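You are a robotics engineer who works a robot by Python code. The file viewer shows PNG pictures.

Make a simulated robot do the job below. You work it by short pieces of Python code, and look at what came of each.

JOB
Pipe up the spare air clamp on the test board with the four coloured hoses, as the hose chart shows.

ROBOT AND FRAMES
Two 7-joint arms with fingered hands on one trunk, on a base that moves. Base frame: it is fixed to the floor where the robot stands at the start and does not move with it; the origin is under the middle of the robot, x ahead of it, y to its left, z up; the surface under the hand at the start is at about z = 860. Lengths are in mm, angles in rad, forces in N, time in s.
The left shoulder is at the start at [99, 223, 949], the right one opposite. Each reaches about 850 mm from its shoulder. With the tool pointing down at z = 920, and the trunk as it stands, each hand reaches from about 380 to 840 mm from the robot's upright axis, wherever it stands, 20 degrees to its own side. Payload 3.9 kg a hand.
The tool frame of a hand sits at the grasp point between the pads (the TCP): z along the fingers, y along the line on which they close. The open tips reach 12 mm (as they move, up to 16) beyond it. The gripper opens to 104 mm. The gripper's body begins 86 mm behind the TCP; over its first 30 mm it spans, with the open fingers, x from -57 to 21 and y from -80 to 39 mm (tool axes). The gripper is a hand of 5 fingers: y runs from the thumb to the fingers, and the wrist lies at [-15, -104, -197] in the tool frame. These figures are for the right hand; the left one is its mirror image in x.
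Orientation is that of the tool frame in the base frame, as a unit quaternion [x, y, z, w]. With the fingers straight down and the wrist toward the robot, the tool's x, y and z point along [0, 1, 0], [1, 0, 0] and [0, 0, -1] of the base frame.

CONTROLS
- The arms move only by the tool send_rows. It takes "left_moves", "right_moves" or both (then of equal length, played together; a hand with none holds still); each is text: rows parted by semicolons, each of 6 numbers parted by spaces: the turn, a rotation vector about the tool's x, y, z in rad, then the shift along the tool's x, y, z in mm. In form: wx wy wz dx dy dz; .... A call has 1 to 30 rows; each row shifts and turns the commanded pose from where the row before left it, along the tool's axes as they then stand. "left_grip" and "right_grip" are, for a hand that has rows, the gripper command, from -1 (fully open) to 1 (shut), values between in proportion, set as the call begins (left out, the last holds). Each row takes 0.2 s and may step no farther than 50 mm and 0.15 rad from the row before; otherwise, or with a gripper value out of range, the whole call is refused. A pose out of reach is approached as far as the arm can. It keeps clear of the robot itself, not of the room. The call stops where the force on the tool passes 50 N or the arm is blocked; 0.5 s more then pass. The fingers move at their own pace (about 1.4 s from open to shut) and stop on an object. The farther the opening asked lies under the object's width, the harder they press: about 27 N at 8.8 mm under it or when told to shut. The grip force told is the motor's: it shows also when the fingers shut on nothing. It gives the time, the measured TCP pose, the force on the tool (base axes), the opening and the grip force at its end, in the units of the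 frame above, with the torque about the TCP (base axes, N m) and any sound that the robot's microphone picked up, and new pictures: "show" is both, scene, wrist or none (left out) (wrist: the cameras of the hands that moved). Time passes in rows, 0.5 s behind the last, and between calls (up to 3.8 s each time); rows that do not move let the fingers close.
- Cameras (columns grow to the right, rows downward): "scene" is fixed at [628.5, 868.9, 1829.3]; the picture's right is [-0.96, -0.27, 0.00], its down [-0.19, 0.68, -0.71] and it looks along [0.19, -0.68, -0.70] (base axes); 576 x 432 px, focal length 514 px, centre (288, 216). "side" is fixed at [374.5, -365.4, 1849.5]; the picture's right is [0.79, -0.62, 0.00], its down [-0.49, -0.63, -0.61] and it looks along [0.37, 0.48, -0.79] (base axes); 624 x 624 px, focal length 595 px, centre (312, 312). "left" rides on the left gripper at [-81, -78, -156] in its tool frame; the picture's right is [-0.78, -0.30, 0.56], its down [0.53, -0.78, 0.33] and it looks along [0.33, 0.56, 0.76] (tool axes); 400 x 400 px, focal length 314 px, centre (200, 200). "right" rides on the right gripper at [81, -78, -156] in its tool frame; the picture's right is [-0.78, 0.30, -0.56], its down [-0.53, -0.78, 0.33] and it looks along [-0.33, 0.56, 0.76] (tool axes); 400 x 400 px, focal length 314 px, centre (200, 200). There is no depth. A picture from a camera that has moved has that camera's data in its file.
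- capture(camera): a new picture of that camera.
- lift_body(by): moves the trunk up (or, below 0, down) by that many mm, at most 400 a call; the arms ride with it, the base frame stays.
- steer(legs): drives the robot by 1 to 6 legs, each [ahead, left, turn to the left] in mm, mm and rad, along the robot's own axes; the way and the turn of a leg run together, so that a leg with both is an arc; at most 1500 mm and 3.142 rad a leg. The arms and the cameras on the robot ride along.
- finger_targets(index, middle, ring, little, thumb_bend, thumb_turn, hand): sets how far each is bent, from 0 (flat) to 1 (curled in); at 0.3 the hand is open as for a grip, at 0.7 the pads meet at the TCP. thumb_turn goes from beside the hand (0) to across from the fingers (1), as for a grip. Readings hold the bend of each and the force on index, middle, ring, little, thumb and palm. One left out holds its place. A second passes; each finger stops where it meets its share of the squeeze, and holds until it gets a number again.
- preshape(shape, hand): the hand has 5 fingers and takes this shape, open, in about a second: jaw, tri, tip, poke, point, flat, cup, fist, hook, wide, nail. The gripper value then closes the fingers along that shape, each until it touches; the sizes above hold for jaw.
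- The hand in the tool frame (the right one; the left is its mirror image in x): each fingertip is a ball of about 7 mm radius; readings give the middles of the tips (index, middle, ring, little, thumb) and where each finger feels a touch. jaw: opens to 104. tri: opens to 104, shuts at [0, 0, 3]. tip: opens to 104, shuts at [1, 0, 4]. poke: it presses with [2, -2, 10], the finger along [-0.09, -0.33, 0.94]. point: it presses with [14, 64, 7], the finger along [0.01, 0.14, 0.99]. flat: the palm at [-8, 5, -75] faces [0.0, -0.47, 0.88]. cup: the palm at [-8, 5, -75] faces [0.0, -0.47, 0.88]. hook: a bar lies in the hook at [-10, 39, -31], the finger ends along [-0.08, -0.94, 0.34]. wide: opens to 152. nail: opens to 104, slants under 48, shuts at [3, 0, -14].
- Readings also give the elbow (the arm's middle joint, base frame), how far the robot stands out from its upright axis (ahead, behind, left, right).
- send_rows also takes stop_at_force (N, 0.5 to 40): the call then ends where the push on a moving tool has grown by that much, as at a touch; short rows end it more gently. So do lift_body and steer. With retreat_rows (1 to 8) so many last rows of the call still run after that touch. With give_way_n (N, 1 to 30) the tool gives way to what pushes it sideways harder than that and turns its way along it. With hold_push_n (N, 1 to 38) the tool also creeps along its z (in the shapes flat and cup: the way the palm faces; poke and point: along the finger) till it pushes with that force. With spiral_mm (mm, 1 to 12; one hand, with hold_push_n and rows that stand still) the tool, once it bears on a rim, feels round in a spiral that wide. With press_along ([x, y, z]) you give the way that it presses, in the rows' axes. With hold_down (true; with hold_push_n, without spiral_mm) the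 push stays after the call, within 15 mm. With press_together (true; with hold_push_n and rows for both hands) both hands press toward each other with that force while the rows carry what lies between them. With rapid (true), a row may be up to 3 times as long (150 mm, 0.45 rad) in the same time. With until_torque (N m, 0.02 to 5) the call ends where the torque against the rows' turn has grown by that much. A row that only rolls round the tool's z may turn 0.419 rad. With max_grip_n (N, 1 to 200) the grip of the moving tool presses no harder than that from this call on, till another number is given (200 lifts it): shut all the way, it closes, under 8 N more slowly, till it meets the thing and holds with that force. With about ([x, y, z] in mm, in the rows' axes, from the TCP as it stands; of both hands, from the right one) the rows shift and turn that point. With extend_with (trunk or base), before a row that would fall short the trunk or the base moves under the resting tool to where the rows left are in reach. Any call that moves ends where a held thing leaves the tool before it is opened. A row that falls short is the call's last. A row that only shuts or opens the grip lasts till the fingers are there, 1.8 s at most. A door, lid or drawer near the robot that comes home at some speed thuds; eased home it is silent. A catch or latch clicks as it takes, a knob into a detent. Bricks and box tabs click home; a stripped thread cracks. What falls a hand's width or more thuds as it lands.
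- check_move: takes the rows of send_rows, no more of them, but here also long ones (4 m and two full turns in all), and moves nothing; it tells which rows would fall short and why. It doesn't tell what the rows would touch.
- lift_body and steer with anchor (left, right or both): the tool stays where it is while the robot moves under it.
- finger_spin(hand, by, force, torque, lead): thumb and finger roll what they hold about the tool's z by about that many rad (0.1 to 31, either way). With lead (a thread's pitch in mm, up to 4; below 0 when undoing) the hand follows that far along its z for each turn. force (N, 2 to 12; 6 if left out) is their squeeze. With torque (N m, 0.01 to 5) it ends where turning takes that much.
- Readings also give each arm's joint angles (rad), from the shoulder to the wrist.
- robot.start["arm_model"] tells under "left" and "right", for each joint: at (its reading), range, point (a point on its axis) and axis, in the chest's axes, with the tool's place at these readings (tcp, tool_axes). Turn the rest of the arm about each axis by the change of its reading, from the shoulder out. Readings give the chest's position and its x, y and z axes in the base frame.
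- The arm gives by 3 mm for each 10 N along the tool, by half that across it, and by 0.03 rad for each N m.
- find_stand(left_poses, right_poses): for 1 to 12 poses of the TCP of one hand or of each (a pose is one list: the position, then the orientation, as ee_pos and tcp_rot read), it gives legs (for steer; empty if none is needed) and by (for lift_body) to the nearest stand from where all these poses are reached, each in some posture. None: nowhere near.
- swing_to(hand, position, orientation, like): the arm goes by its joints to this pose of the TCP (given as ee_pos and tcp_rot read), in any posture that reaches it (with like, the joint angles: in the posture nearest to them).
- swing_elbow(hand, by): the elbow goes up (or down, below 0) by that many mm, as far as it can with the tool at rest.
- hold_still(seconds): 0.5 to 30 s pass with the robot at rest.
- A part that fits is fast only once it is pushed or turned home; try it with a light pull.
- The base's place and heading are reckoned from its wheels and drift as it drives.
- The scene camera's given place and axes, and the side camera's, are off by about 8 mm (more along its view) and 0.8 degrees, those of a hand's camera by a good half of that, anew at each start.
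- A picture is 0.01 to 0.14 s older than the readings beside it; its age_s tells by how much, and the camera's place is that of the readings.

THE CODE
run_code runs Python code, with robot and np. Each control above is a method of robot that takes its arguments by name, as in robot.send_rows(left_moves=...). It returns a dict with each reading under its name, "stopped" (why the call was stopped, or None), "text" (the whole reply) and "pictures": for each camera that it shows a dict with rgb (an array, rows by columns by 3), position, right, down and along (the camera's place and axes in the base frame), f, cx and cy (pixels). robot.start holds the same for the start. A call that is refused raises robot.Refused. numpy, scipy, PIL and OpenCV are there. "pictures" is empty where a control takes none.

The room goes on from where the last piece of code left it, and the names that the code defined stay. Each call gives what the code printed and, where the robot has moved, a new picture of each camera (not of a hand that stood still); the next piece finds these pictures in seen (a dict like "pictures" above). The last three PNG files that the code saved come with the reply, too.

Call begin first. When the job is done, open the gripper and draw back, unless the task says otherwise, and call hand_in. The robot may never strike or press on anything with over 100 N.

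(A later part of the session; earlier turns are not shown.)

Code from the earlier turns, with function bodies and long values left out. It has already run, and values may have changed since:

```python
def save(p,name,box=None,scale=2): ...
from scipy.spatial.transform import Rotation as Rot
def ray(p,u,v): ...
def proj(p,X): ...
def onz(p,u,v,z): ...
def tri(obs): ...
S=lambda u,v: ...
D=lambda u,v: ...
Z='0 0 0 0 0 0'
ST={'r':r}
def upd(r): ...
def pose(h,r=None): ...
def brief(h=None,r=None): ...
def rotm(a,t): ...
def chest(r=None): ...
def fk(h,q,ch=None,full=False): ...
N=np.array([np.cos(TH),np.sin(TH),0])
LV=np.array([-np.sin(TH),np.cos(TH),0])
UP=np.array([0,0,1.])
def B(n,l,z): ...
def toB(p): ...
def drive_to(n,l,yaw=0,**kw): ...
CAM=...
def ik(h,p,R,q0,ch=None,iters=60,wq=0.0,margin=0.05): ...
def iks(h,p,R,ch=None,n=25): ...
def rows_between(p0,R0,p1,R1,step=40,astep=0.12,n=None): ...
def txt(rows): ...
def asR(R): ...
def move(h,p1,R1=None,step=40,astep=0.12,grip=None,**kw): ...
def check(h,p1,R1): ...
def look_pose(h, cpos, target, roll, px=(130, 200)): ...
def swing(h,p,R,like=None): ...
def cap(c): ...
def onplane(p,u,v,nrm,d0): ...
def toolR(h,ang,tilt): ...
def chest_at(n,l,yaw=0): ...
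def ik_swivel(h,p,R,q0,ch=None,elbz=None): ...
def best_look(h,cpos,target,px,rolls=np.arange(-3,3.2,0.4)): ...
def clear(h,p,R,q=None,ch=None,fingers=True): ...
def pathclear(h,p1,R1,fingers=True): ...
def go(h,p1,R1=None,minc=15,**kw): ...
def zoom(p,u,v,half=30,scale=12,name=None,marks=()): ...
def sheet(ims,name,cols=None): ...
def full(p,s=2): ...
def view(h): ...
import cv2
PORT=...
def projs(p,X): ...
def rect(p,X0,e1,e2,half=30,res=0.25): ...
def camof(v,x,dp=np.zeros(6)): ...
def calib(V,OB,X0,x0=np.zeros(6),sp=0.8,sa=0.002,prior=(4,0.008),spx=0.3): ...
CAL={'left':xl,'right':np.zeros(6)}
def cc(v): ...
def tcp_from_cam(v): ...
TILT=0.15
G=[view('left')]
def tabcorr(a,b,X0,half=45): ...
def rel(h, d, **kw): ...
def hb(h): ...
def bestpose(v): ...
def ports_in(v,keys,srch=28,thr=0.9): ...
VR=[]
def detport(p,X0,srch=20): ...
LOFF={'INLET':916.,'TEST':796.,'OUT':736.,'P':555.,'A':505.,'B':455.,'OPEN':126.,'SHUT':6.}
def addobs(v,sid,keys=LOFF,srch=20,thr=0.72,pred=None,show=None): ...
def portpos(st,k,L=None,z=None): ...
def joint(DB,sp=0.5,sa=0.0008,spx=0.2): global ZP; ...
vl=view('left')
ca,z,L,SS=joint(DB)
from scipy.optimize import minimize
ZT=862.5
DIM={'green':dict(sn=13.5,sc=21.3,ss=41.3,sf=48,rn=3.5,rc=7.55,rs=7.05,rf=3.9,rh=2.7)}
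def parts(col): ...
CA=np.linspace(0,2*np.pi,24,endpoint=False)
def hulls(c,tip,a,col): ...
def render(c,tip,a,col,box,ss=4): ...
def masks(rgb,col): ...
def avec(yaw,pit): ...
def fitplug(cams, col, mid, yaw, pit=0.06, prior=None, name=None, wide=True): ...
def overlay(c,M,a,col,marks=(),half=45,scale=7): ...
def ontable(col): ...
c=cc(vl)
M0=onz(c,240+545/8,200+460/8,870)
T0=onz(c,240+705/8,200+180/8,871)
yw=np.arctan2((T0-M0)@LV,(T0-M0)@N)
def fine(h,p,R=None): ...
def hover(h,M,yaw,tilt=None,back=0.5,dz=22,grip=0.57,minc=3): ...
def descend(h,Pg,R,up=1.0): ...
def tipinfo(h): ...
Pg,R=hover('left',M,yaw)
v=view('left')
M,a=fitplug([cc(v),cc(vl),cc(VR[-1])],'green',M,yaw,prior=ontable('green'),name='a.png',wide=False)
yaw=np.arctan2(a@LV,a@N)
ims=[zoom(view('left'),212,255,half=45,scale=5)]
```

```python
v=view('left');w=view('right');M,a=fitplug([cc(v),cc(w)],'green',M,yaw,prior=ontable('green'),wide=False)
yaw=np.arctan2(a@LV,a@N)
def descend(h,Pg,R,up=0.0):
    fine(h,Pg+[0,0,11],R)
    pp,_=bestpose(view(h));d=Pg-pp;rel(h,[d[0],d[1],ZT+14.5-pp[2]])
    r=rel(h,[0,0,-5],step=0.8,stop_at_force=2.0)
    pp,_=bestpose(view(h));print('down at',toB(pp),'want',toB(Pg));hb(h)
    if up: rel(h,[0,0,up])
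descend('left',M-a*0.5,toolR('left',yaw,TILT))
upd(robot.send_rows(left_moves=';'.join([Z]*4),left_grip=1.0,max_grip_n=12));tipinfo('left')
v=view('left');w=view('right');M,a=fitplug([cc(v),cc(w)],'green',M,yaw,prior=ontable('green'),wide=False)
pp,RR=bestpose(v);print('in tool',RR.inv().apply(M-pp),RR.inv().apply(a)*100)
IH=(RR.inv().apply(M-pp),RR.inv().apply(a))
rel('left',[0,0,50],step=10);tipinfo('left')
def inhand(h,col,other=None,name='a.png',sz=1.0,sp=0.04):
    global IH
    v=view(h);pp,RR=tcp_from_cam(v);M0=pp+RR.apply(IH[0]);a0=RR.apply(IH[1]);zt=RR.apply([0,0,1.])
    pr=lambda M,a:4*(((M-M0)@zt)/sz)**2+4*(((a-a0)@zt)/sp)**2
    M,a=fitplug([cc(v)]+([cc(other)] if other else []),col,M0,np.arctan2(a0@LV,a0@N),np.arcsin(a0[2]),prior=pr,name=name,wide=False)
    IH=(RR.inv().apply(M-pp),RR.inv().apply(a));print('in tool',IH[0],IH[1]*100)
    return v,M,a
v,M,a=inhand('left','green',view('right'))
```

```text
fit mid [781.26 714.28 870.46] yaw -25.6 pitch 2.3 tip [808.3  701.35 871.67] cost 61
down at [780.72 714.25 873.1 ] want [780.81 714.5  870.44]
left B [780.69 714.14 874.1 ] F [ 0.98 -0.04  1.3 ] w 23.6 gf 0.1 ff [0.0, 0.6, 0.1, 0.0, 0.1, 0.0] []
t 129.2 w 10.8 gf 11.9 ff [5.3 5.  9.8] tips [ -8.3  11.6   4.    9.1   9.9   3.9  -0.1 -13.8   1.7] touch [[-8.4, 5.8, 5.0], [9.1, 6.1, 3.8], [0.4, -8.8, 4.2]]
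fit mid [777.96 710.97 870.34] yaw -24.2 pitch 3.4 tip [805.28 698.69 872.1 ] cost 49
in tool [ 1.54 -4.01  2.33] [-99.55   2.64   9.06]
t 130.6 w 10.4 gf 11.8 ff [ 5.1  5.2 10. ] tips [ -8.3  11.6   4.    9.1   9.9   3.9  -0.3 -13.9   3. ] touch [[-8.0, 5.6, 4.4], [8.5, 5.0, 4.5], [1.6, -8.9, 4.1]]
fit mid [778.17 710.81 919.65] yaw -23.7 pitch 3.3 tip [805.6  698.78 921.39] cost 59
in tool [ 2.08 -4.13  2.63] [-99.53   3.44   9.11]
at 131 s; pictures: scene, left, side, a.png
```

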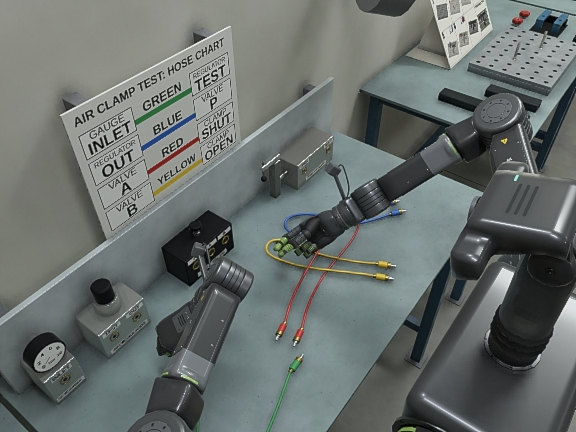

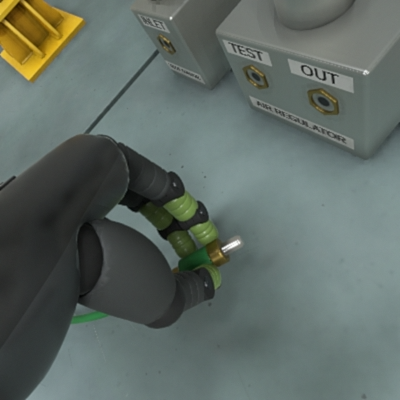

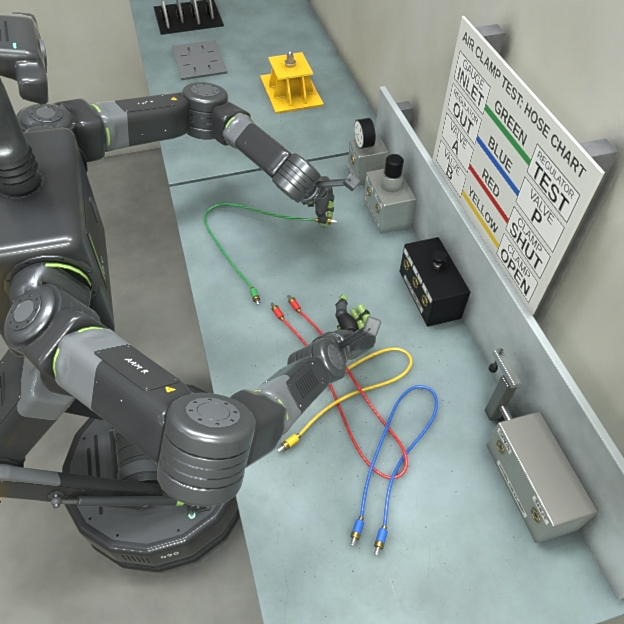

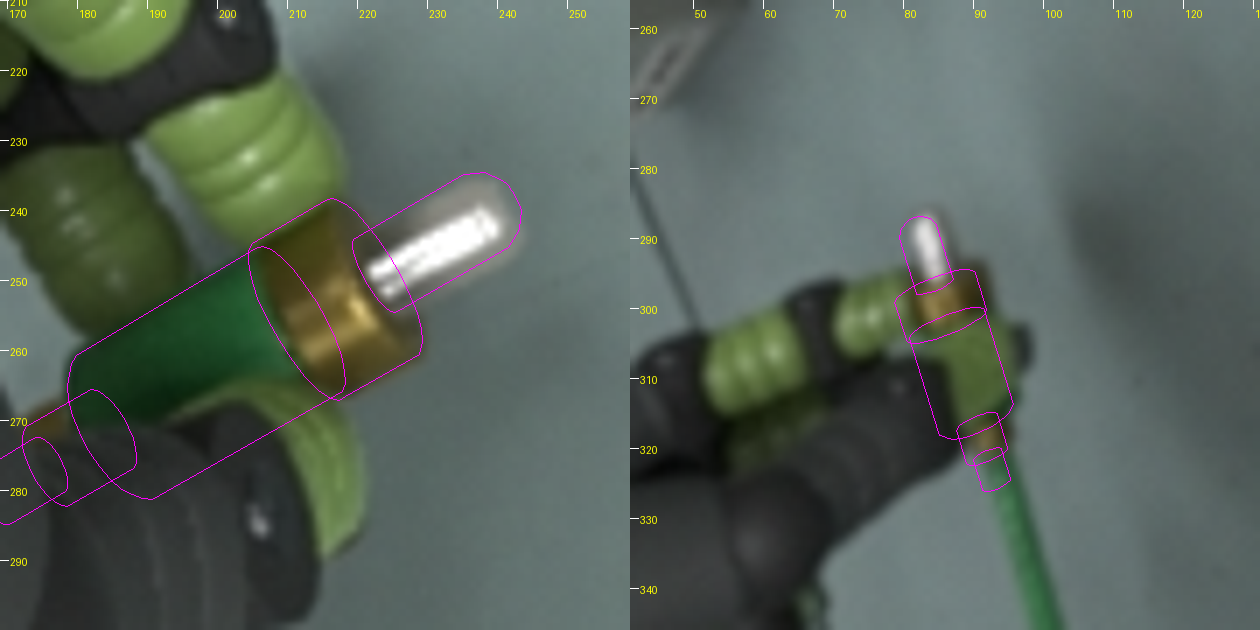

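```python
def setz(h,zt):
    # slide the in-hand estimate along the camera ray to the given tool z
    global IH
    d=IH[0]-CAM[h]['p'];IH=(IH[0]+d*(zt-IH[0][2])/d[2],IH[1])
setz('left',4.0);print(IH)
def inspose(h,port,gap,axis=None,roll=0.0,tilt=None,off=np.zeros(3)):
    axis=AX if axis is None else axis
    R0=Rot.from_rotvec(axis*roll)*Rot.from_matrix(toolR(h,np.arctan2(axis@LV,axis@N),TILT if tilt is None else tilt))
    a0=R0.apply(IH[1]);cr=np.cross(a0,axis);R=Rot.from_rotvec(cr/max(np.linalg.norm(cr),1e-9)*np.arcsin(np.linalg.norm(cr)))*R0
    tip=port-axis*gap+off
    return tip-R.apply(IH[0]+30*IH[1]),R
AX=avec(SS[2][2],0)
p,R=inspose('left',PORT['INLET'],70);print(toB(p),pathclear('left',p,R),check('left',p,R))
go('left',p,R,step=20,astep=0.08);tipinfo('left')
v=view('left');o=ports_in(v,['INLET','TEST'],srch=10,thr=0.7);print(toB(PORT['INLET']));v70=v
p,R=inspose('left',PORT['INLET'],30);fine('left',p,R)
v,M,a=inhand('left','green',None,name=None,sz=0.4,sp=0.02);o=ports_in(v,['INLET'],srch=8,thr=0.5)
c=cc(v);overlay(c,M,a,'green',marks=[tuple(proj(c,PORT['INLET'])),tuple(proj(c,M+a*60))+('blue',)],half=70,scale=7).save('a.png');brief('left')
```

```text
(array([ 2.79, -3.49,  4.  ]), array([-1.  ,  0.03,  0.09]))
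[812.95 903.88 917.7 ] (53, 'h0', 'table') every row is in reach
left fingertips at the last pose, as now bent (base frame): [[1102.0, 544.0, 914.0], [1086.0, 550.0, 913.0], [1060.0, 547.0, 981.0], [1048.0, 550.0, 985.0], [1085.0, 525.0, 915.0]]
t 133.7 w 10.8 gf 12.3 ff [ 5.   5.6 10.1] tips [ -7.8  10.1   3.7   9.7  11.5   3.7   1.3 -13.9   2.3] touch [[-7.8, 6.1, 3.9], [9.1, 6.2, 4.3], [1.0, -8.9, 4.5]]
[910.4  900.04 913.46]
fit mid [851.51 901.66 912.51] yaw -1.8 pitch -0.1 tip [881.49 900.7  912.45] cost 19
in tool [ 3.24 -3.26  3.97] [-99.58   0.82   9.12]
left p [1128.6  522.4  916.4] F [0.4, -0.4, -0.1] T [0.0, -0.04, 0.01] w 10.8 gf 11.7 q [ 1.5   0.55 -1.58  1.15  0.93 -1.75  2.14] elb [870.0, 683.8, 1146.1]
  t 135.1 stopped None base [443.1, 445.3, -0.387] chest [426.3, 453.1, 1178.9] []
at 135 s; pictures: scene, left, side, a.png
```

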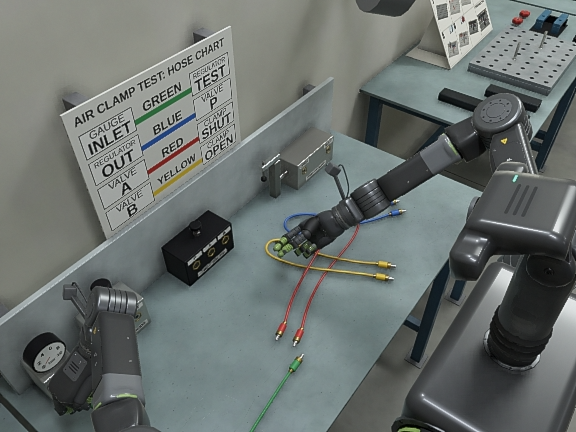

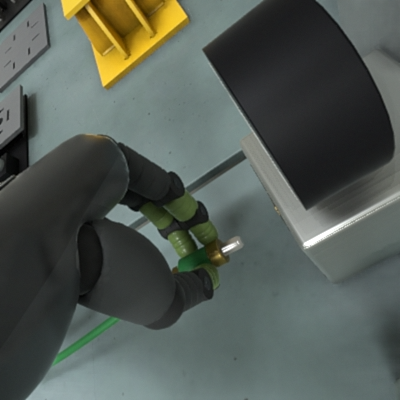

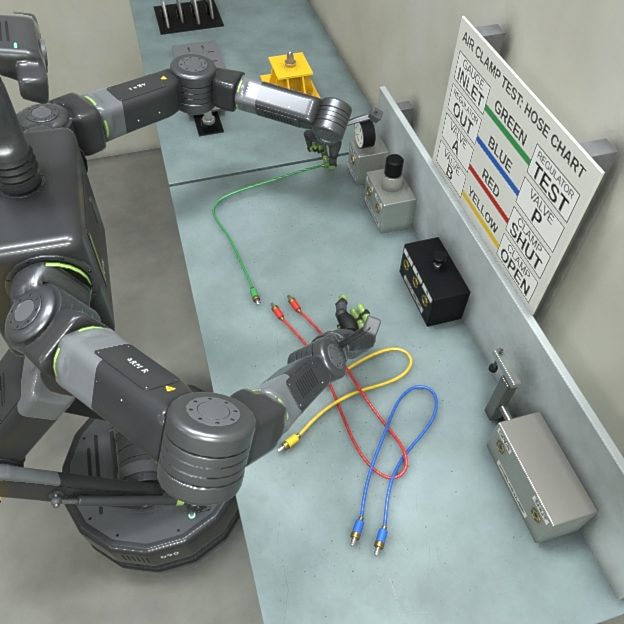

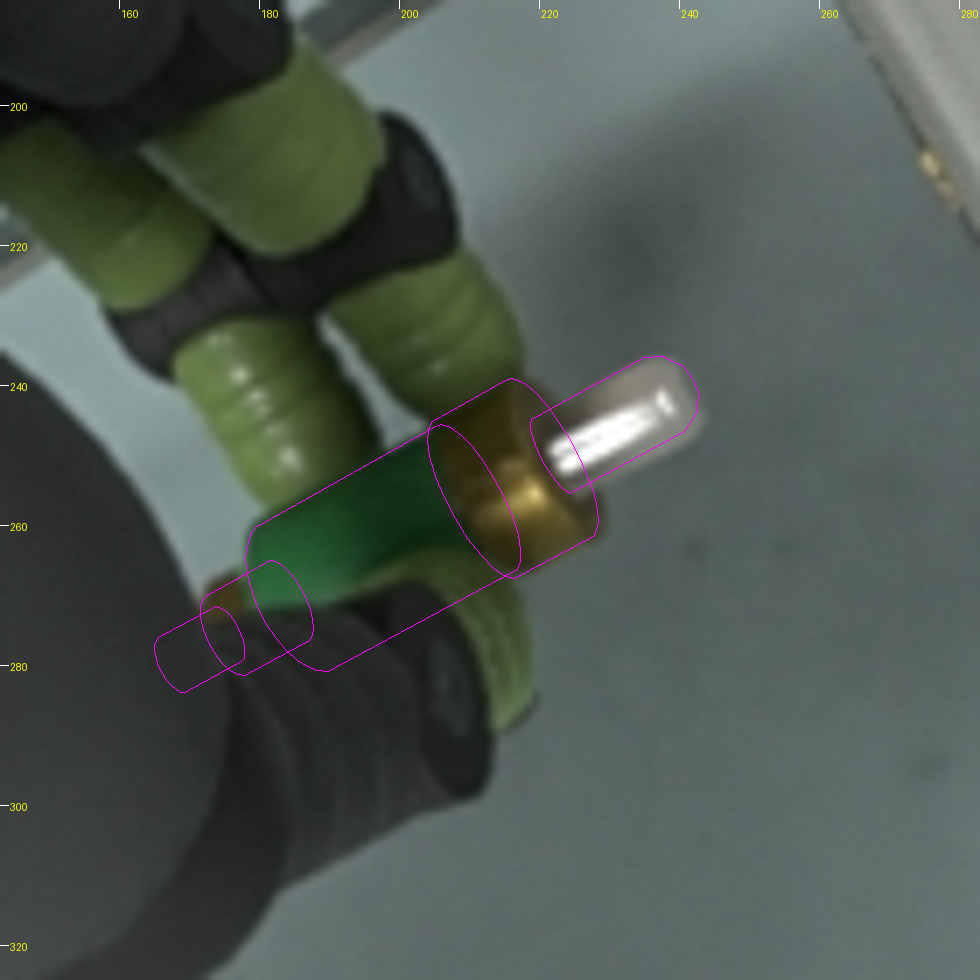

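```python
IH=(IH[0],(IH[1]+[0,-0.02,0])/np.linalg.norm(IH[1]+[0,-0.02,0]))
def tipnow(h,v=None):
    v=v or view(h);pp,RR=bestpose(v);T=pp+RR.apply(IH[0]+30*IH[1]);return T,RR.apply(IH[1]),v
def report(h,k):
    T,a,v=tipnow(h);print('tip-port',toB(T-PORT[k]),'axis',toB(a)*57.3);hb(h);return v
p,R=inspose('left',PORT['INLET'],6);fine('left',p,R)
v0=report('left','INLET')
r=rel('left',AX*16,step=1.0,stop_at_force=5)
v1=report('left','INLET');tipinfo('left');print(r['text'][:600])
sheet([zoom(w,225,245,half=50,scale=7,marks=[tuple(proj(cc(w),PORT['INLET']))]) for w in (v0,v1)],'a.png')
```

```text
tip-port [-8.01 -0.91 -0.84] axis [57.3  -0.49  0.09]
left B [875.54 901.52 917.9 ] F [-0.11 -0.8   0.1 ] w 10.6 gf 11.9 ff [5.1, 5.0, 0.0, 0.1, 9.8, 0.0] []
STOPPED stopped in row 12 (left hand): the force on the tool changed by as much as was asked; the commanded pose now lies on the row's line, as far along as the tool got
tip-port [ 1.4  -1.1  -0.95] axis [57.3  -0.43 -0.16]
left B [883.86 901.73 916.3 ] F [-2.27  0.82 -0.9 ] w 9.3 gf 12.4 ff [4.8, 4.6, 0.0, 0.1, 9.1, 0.0] []
t 139.5 w 9.3 gf 12.4 ff [4.8 4.6 9.1] tips [-10.5   9.8   4.5  10.1  10.4   4.3   1.3 -13.9   2.3] touch [[-8.9, 5.6, 6.4], [10.4, 5.8, 4.5], [2.0, -9.4, 4.1]]
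time: 139.5
left_ee_pos: [1155.7, 508.6, 916.3]
left_tcp_rot: [0.186, 0.982, -0.006, 0.044]
left_force: [-1.8, 1.6, -0.9]
left_wrist_torque: [-0.03, -0.04, -0.01]
left_gripper_width: 9.3
left_grip_force: 12.4
left_shape: tri
left_bend: [0.67, 0.67, 1.0, 1.0, 0.65, 1.0]
left_finger forces: [4.8, 4.6, 0.0, 0.1, 9.1, 0.0]
left_fingertips: [[-10.5, 9.8, 4.5], [10.1, 10.4, 4.3], [25.4, -3.6, -65.8], [37.0, -6.5, -71.3], [1.3, -13.9, 2.3]]
left_touch: [[-8.9, 5.6, 6.4], [10.4, 5.8, 4.5], -, -, [2.0, -9.4, 4.1]]
left_joint angles: [1.499, 0.424, -1.574, 0.892, 0.913, -1.71, 2.072]
left_elbow: [875.6,
at 140 s; pictures: scene, left, side, a.png
```

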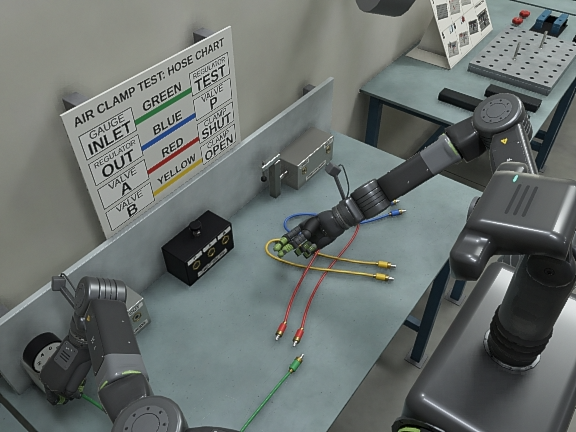

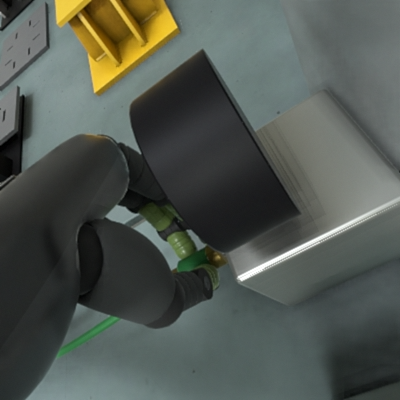

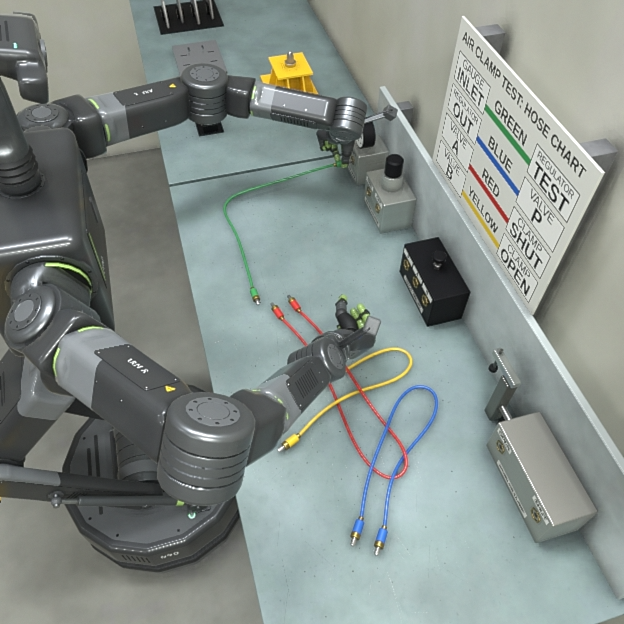

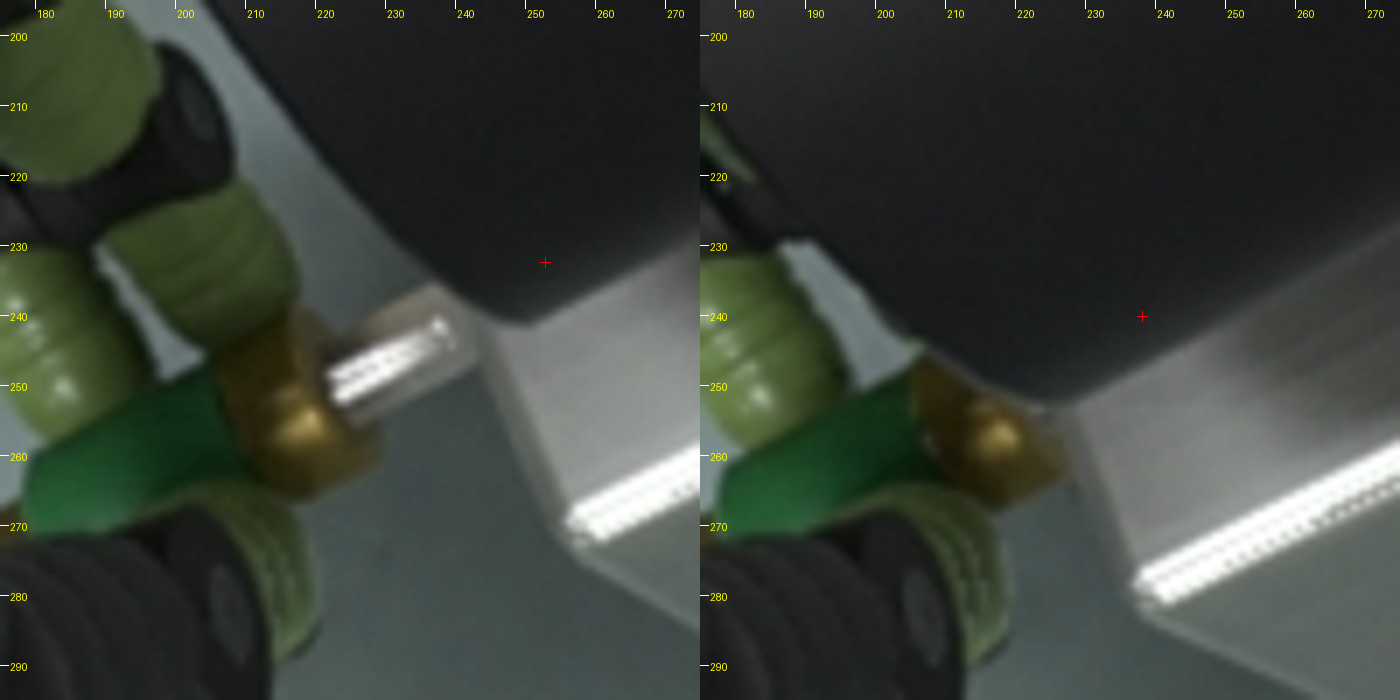

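```python
rel('left',-AX*3+LV*1.2+UP*1.0)
v0=report('left','INLET')
r=rel('left',AX*14,step=1.0,stop_at_force=8)
v1=report('left','INLET');tipinfo('left');w=view('right')
sheet([zoom(u,215,250,half=50,scale=7) for u in (v0,v1)]+[zoom(w,*proj(cc(w),PORT['INLET']),half=35,scale=10,marks=[tuple(proj(cc(w),PORT['INLET']))])],'a.png')
```

```text
STOPPED stopped in row 1 (left hand): the held thing left the tool; the commanded pose is now the measured one
tip-port [-0.73  1.71  0.33] axis [57.3  -0.4  -0.21]
left B [881.96 903.77 919.  ] F [ 0.71 -0.15 -0.1 ] w 0.1 gf 3.0 ff [0.0, 0.1, 0.0, 0.1, 0.1, 0.0] []
STOPPED stopped in row 1 (left hand): the held thing left the tool; the commanded pose is now the measured one
tip-port [-0.73  1.65  0.34] axis [57.3  -0.39 -0.21]
left B [881.96 903.77 919.  ] F [ 0.72 -1.    0.4 ] w 0.1 gf 12.2 ff [0.0, 0.0, 0.0, 0.1, 0.0, 0.0] []
t 141.8 w 0.1 gf 12.2 ff [0. 0. 0.] tips [-9.3  2.6  4.2  8.8  1.2  2.8  0.5 -3.4  1.9] touch []
at 142 s; pictures: scene, left, side
```

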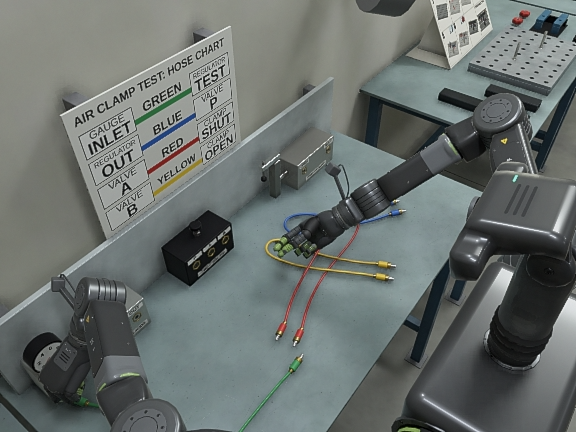

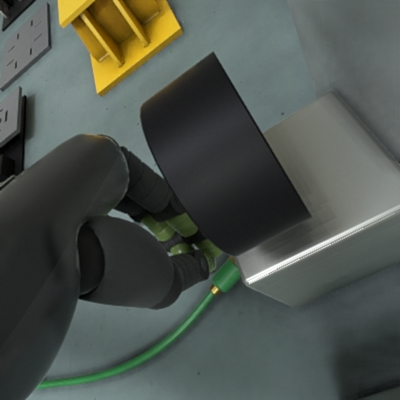

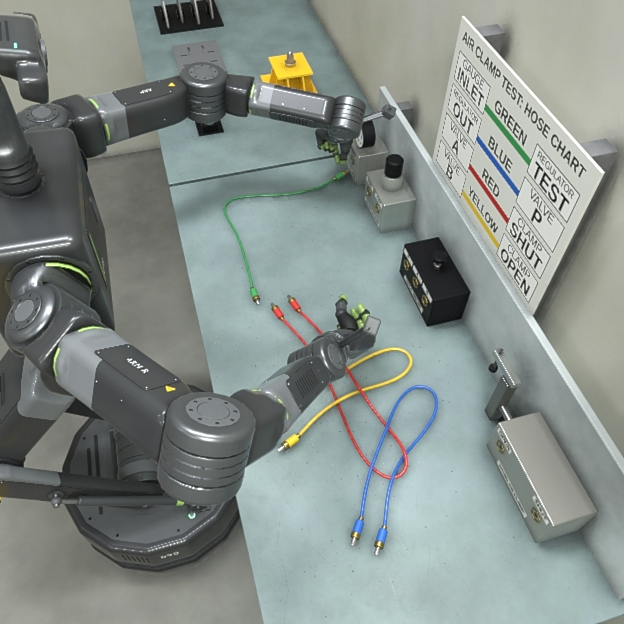

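```python
rel('left',-AX*90+UP*20,grip=0.57)
go('left',B(760,880,950),toolR('left',np.radians(-15),TILT))
v=view('left');save(v,'a.png',None,2.5);vA=v
```

```text
at 144 s; pictures: scene, left, side, a.png
```

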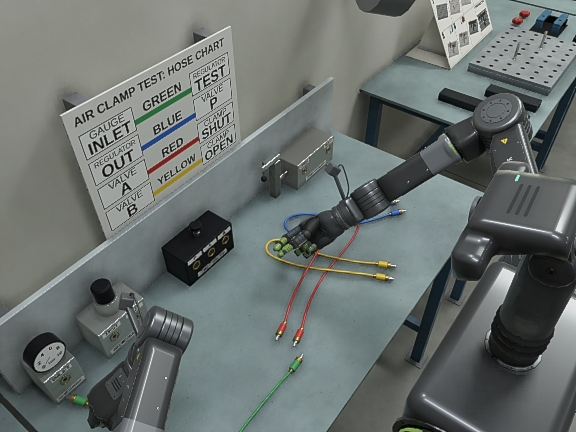

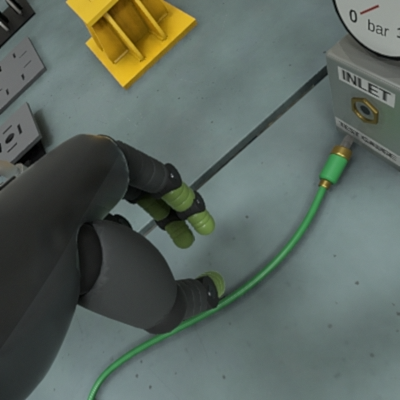

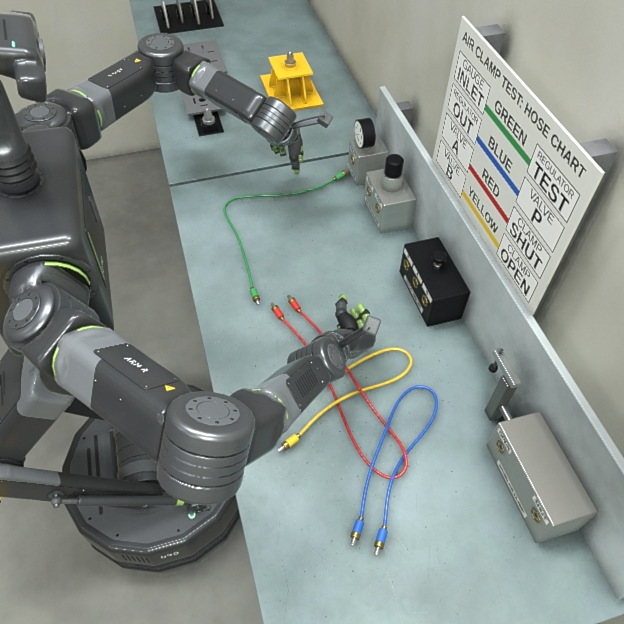

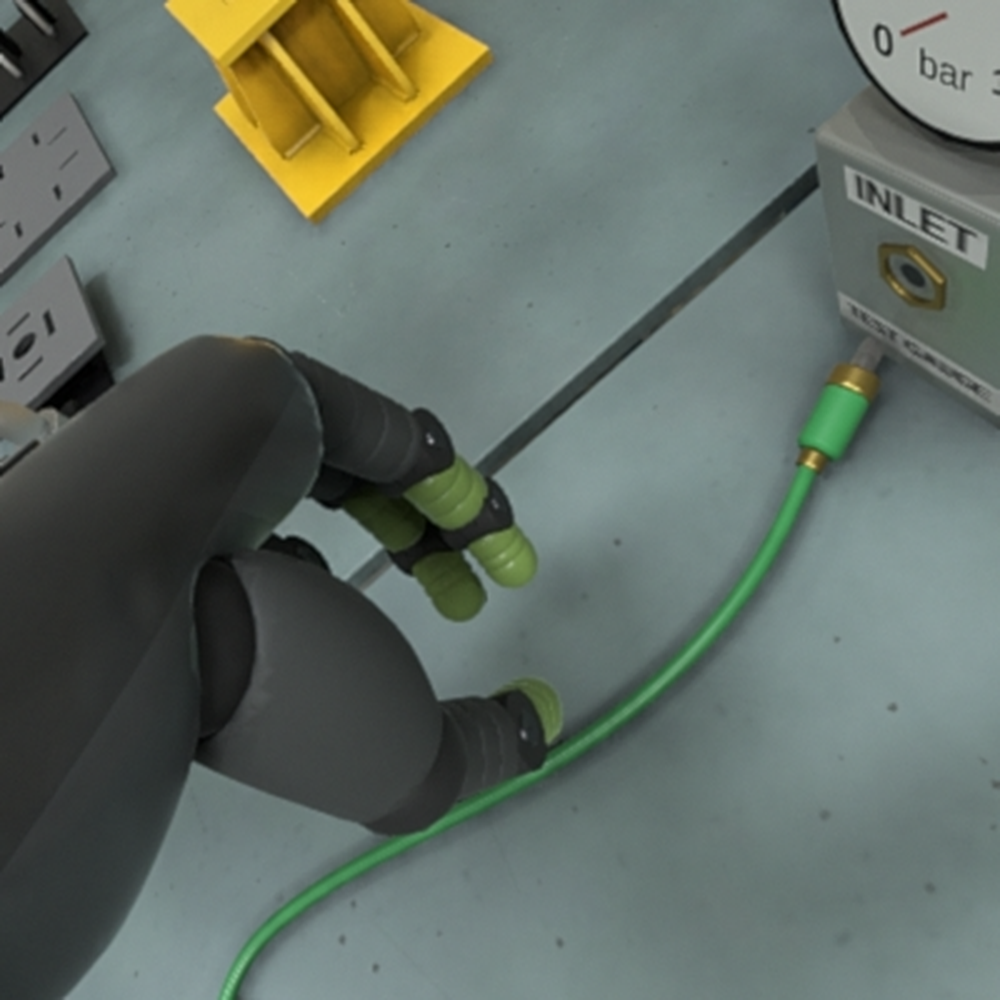

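```python
def seed(v,mid,tip,col='green',z=870):
    c=cc(v);M0=onz(c,*mid,z);T0=onz(c,*tip,z+1);return M0,np.arctan2((T0-M0)@LV,(T0-M0)@N)
M0,yw=seed(vA,(836/2.5,418/2.5),(876/2.5,340/2.5))
M,a=fitplug([cc(vA),cc(view('right'))],'green',M0,yw,prior=ontable('green'),name='a.png')
yaw=np.arctan2(a@LV,a@N)
for t in (0.08,0.15,0.25):
    R=toolR('left',yaw,t);p=M-a*2+[0,0,4];print(t,clear('left',p,R,fingers=False),check('left',p,R).split('\n')[0])
print(ports_in(vA,['INLET'],srch=10,thr=0.7))
```

```text
fit mid [877.9  901.65 869.96] yaw 20.5 pitch 5.0 tip [905.9  912.1  872.59] cost 287
0.08 (-12, 'h8', 'board') every row is in reach
0.15 (-1, 'h8', 'board') every row is in reach
0.25 (14, 'h8', 'board') every row is in reach
INLET [908.59 898.85 913.46] 0.948
{'INLET': (array([1177.59,  496.74,  913.46]), array([365.01, 110.24]), 0.947742760181427)}
at 144 s; pictures: scene, side, a.png
```

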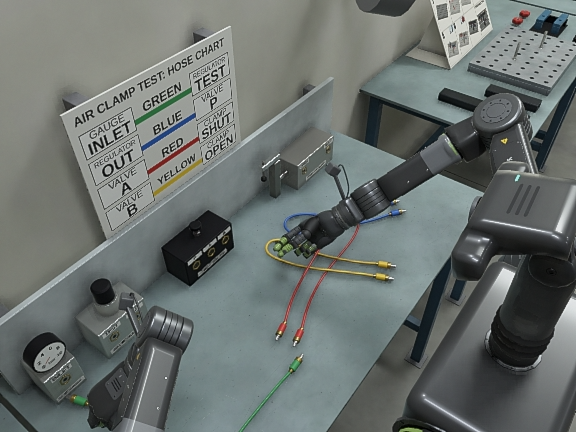

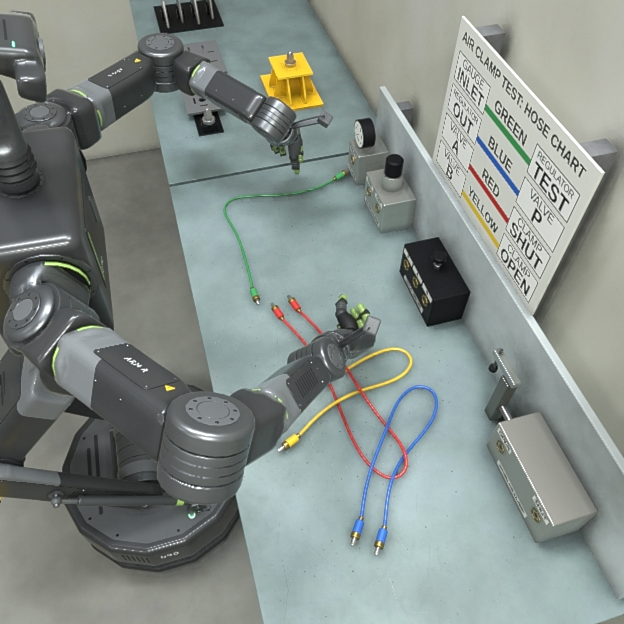

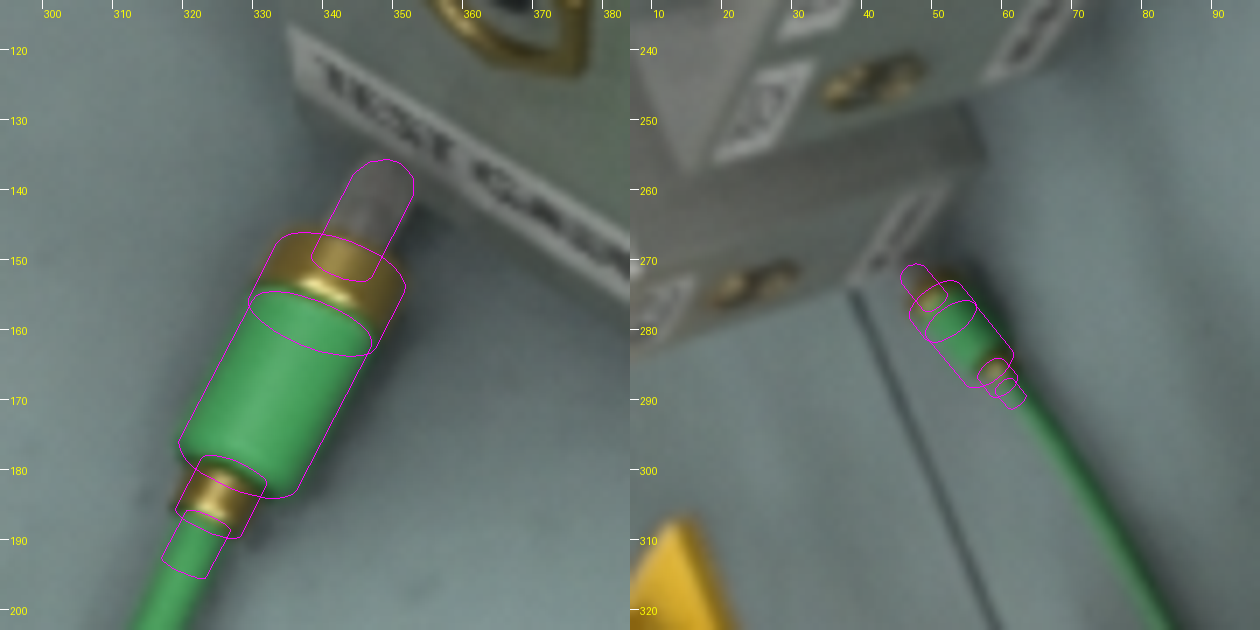

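```python
c=cc(vA);H=[onz(c,u/2.5,v/2.5,865.5) for u,v in ((783,535),(735,607),(685,660),(625,712),(560,757))]
for x in H:print(toB(x))
Hc=H[2];d=H[1]-H[3];hy=np.arctan2(d@LV,d@N);print(np.degrees(hy))
R=toolR('left',hy,0.03)
print(check('left',Hc+[0,0,8],R),clear('left',Hc+[0,0,8],R,fingers=False))
go('left',Hc+[0,0,35],R,minc=3)
fine('left',Hc+[0,0,16],R)
rel('left',[0,0,-13],step=1.0,stop_at_force=2.5);hb('left');print(ST['r'].get('left_touch'))
v0=view('left');print(toB(bestpose(v0)[0]))
upd(robot.send_rows(left_moves=';'.join([Z]*5),left_grip=1.0,max_grip_n=6));tipinfo('left')
v1=view('left')
sheet([zoom(u,205,255,half=50,scale=7) for u in (v0,v1)],'a.png')
```

```text
[840.17 885.32 865.5 ]
[813.11 877.56 865.5 ]
[790.06 874.99 865.5 ]
[764.65 874.76 865.5 ]
[738.82 877.34 865.5 ]
3.301040986740281
every row is in reach
left fingertips at the last pose, as now bent (base frame): [[1073.0, 533.0, 869.0], [1056.0, 539.0, 869.0], [1031.0, 520.0, 927.0], [1020.0, 523.0, 934.0], [1053.0, 501.0, 870.0]] (27, 'h8', 'regknob')
STOPPED stopped in row 12 (left hand): the force on the tool changed by as much as was asked; the commanded pose now lies on the row's line, as far along as the tool got
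left B [791.15 876.35 871.8 ] F [1.41 0.24 0.3 ] w 22.1 gf 0.1 ff [0.0, 0.5, 0.0, 0.0, 0.1, 0.1] []
[None, [13.0, 16.2, 11.9], None, None, None]
[790.98 875.86 872.23]
t 151.0 w 0.0 gf 5.9 ff [0.1 0.  0. ] tips [ -8.6  -0.2   4.    8.7   3.1   3.9  -0.9 -11.4   4. ] touch []
at 151 s; pictures: scene, left, side, a.png
```

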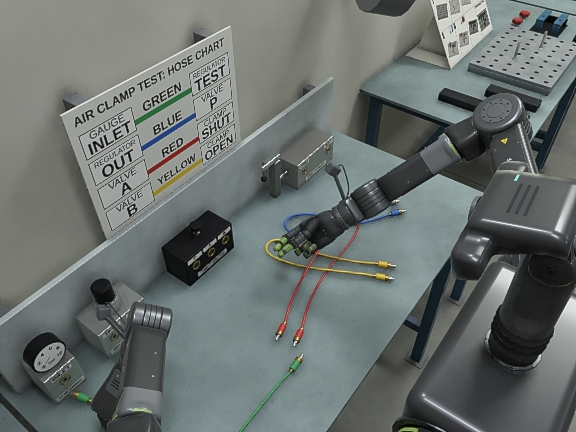

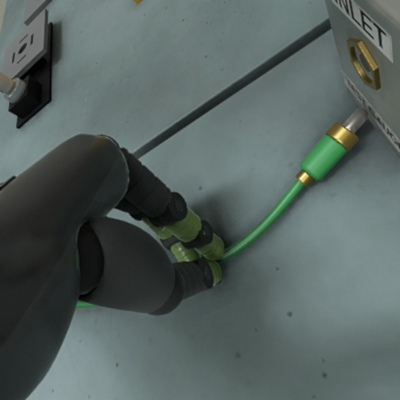

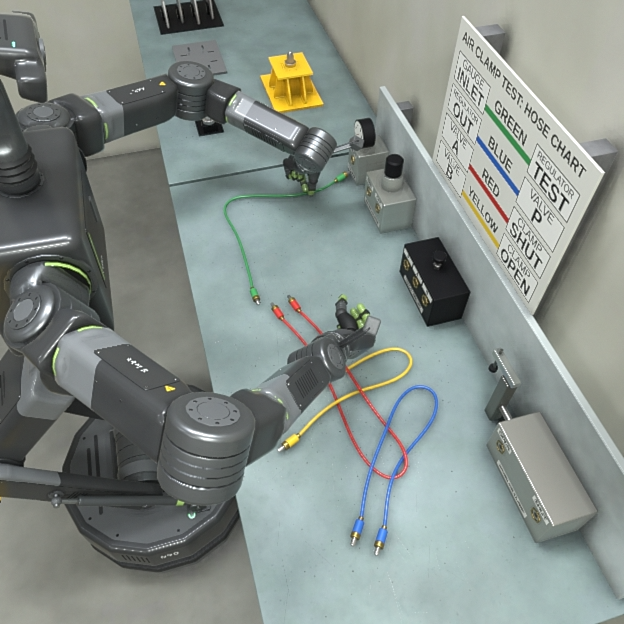

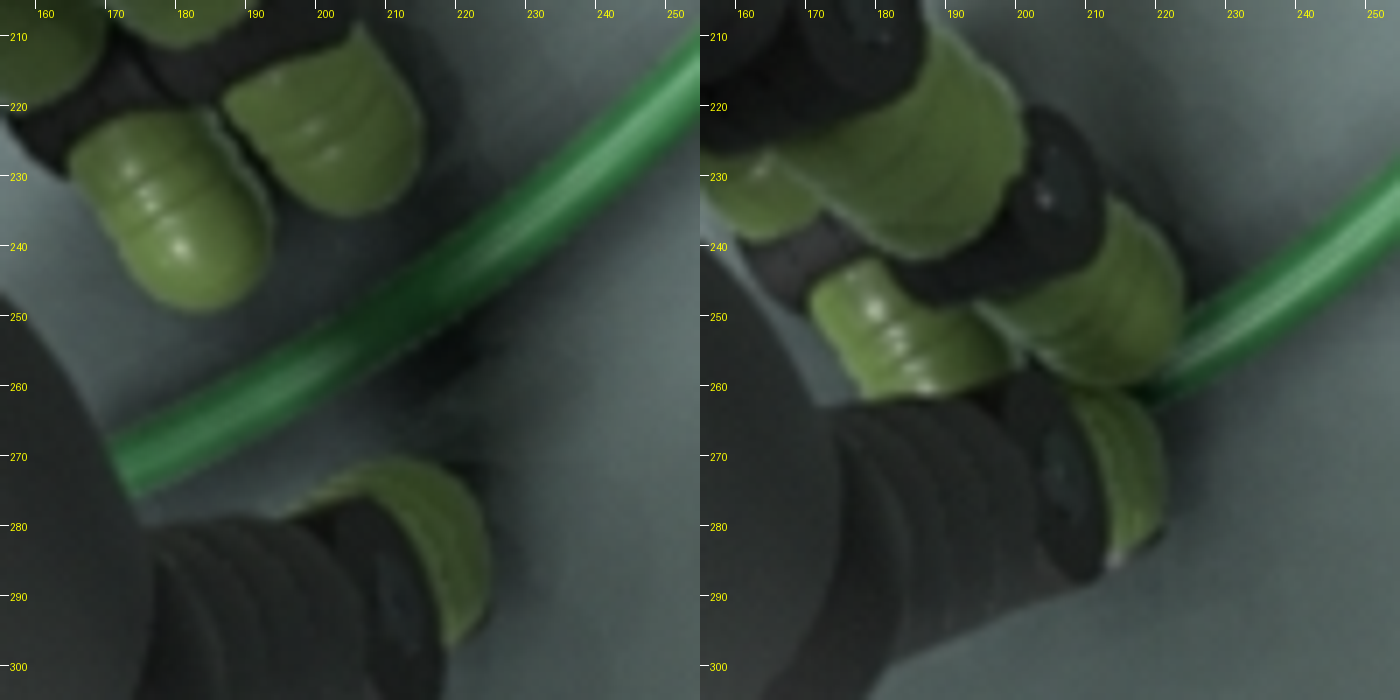

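```python
rel('left',-N*40-LV*10,step=8);tipinfo('left');hb('left')
v=view('left');save(v,'a.png',None,2)
```

```text
t 152.6 w 0.0 gf 6.2 ff [0. 0. 0.] tips [ -8.7   0.2   2.8   8.7   3.1   3.9  -0.9 -11.4   4. ] touch []
left B [748.85 864.69 873.2 ] F [0.97 0.82 0.4 ] w 0.0 gf 6.2 ff [0.0, 0.0, 0.0, 0.0, 0.0, 0.1] []
at 153 s; pictures: scene, left, side, a.png
```

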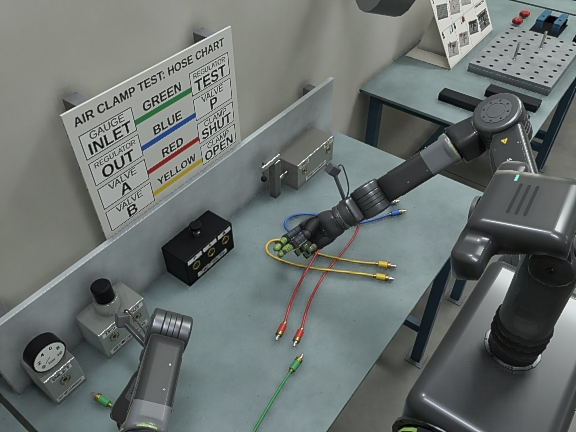

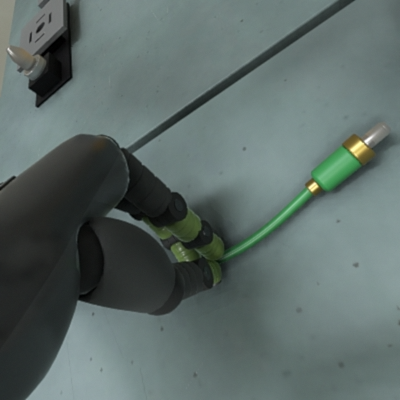

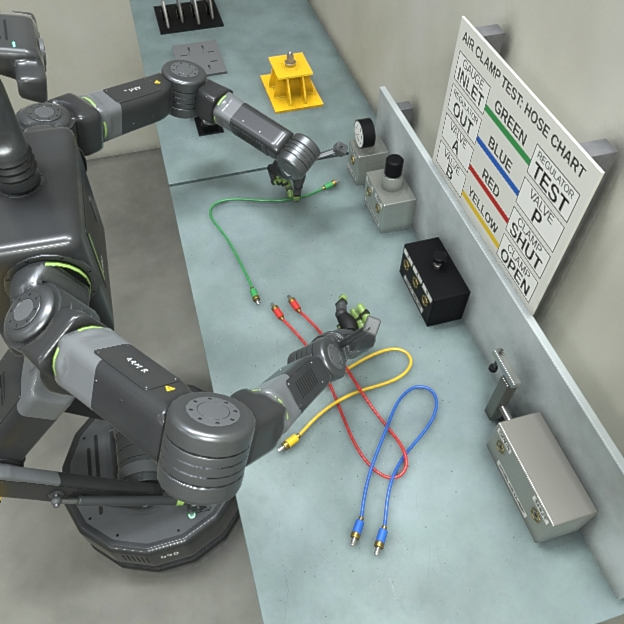

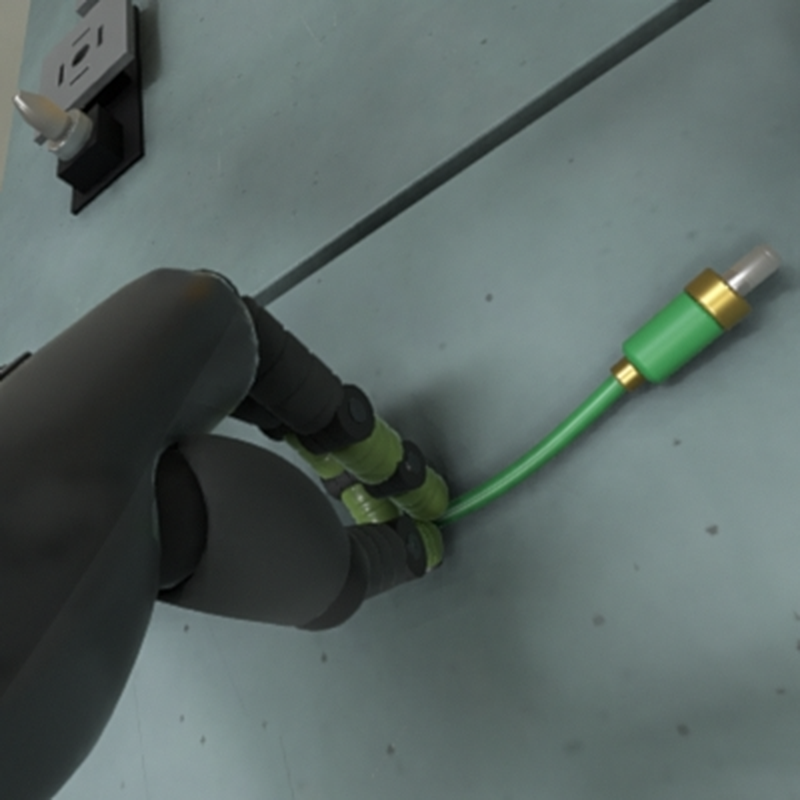

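```python
rel('left',-N*30-LV*20,step=8)
v0=view('left');w0=view('right')
rel('left',UP*25,step=5);tipinfo('left');hb('left')
v=view('left');w=view('right')
M0,yw=seed(v0,(675/2,335/2),(775/2,255/2))
M,a=fitplug([cc(v0),cc(w0)],'green',M0,yw,name='b.png')
sheet([full(v,2),zoom(w,*proj(cc(w),M-a*40),half=50,scale=8)],'a.png')
```

```text
t 155.8 w 0.0 gf 5.8 ff [0.  0.1 0. ] tips [-8.4 -2.1  3.4  9.3  0.6  4.7  0.6 -5.3  2.9] touch []
left B [718.72 844.98 897.8 ] F [-1.    0.35  0.3 ] w 0.0 gf 5.8 ff [0.0, 0.1, 0.0, 0.0, 0.0, 0.0] []
fit mid [808.91 859.57 870.63] yaw 17.0 pitch 3.5 tip [837.55 868.33 872.44] cost 509
at 156 s; pictures: scene, left, side, b.png, a.png
```

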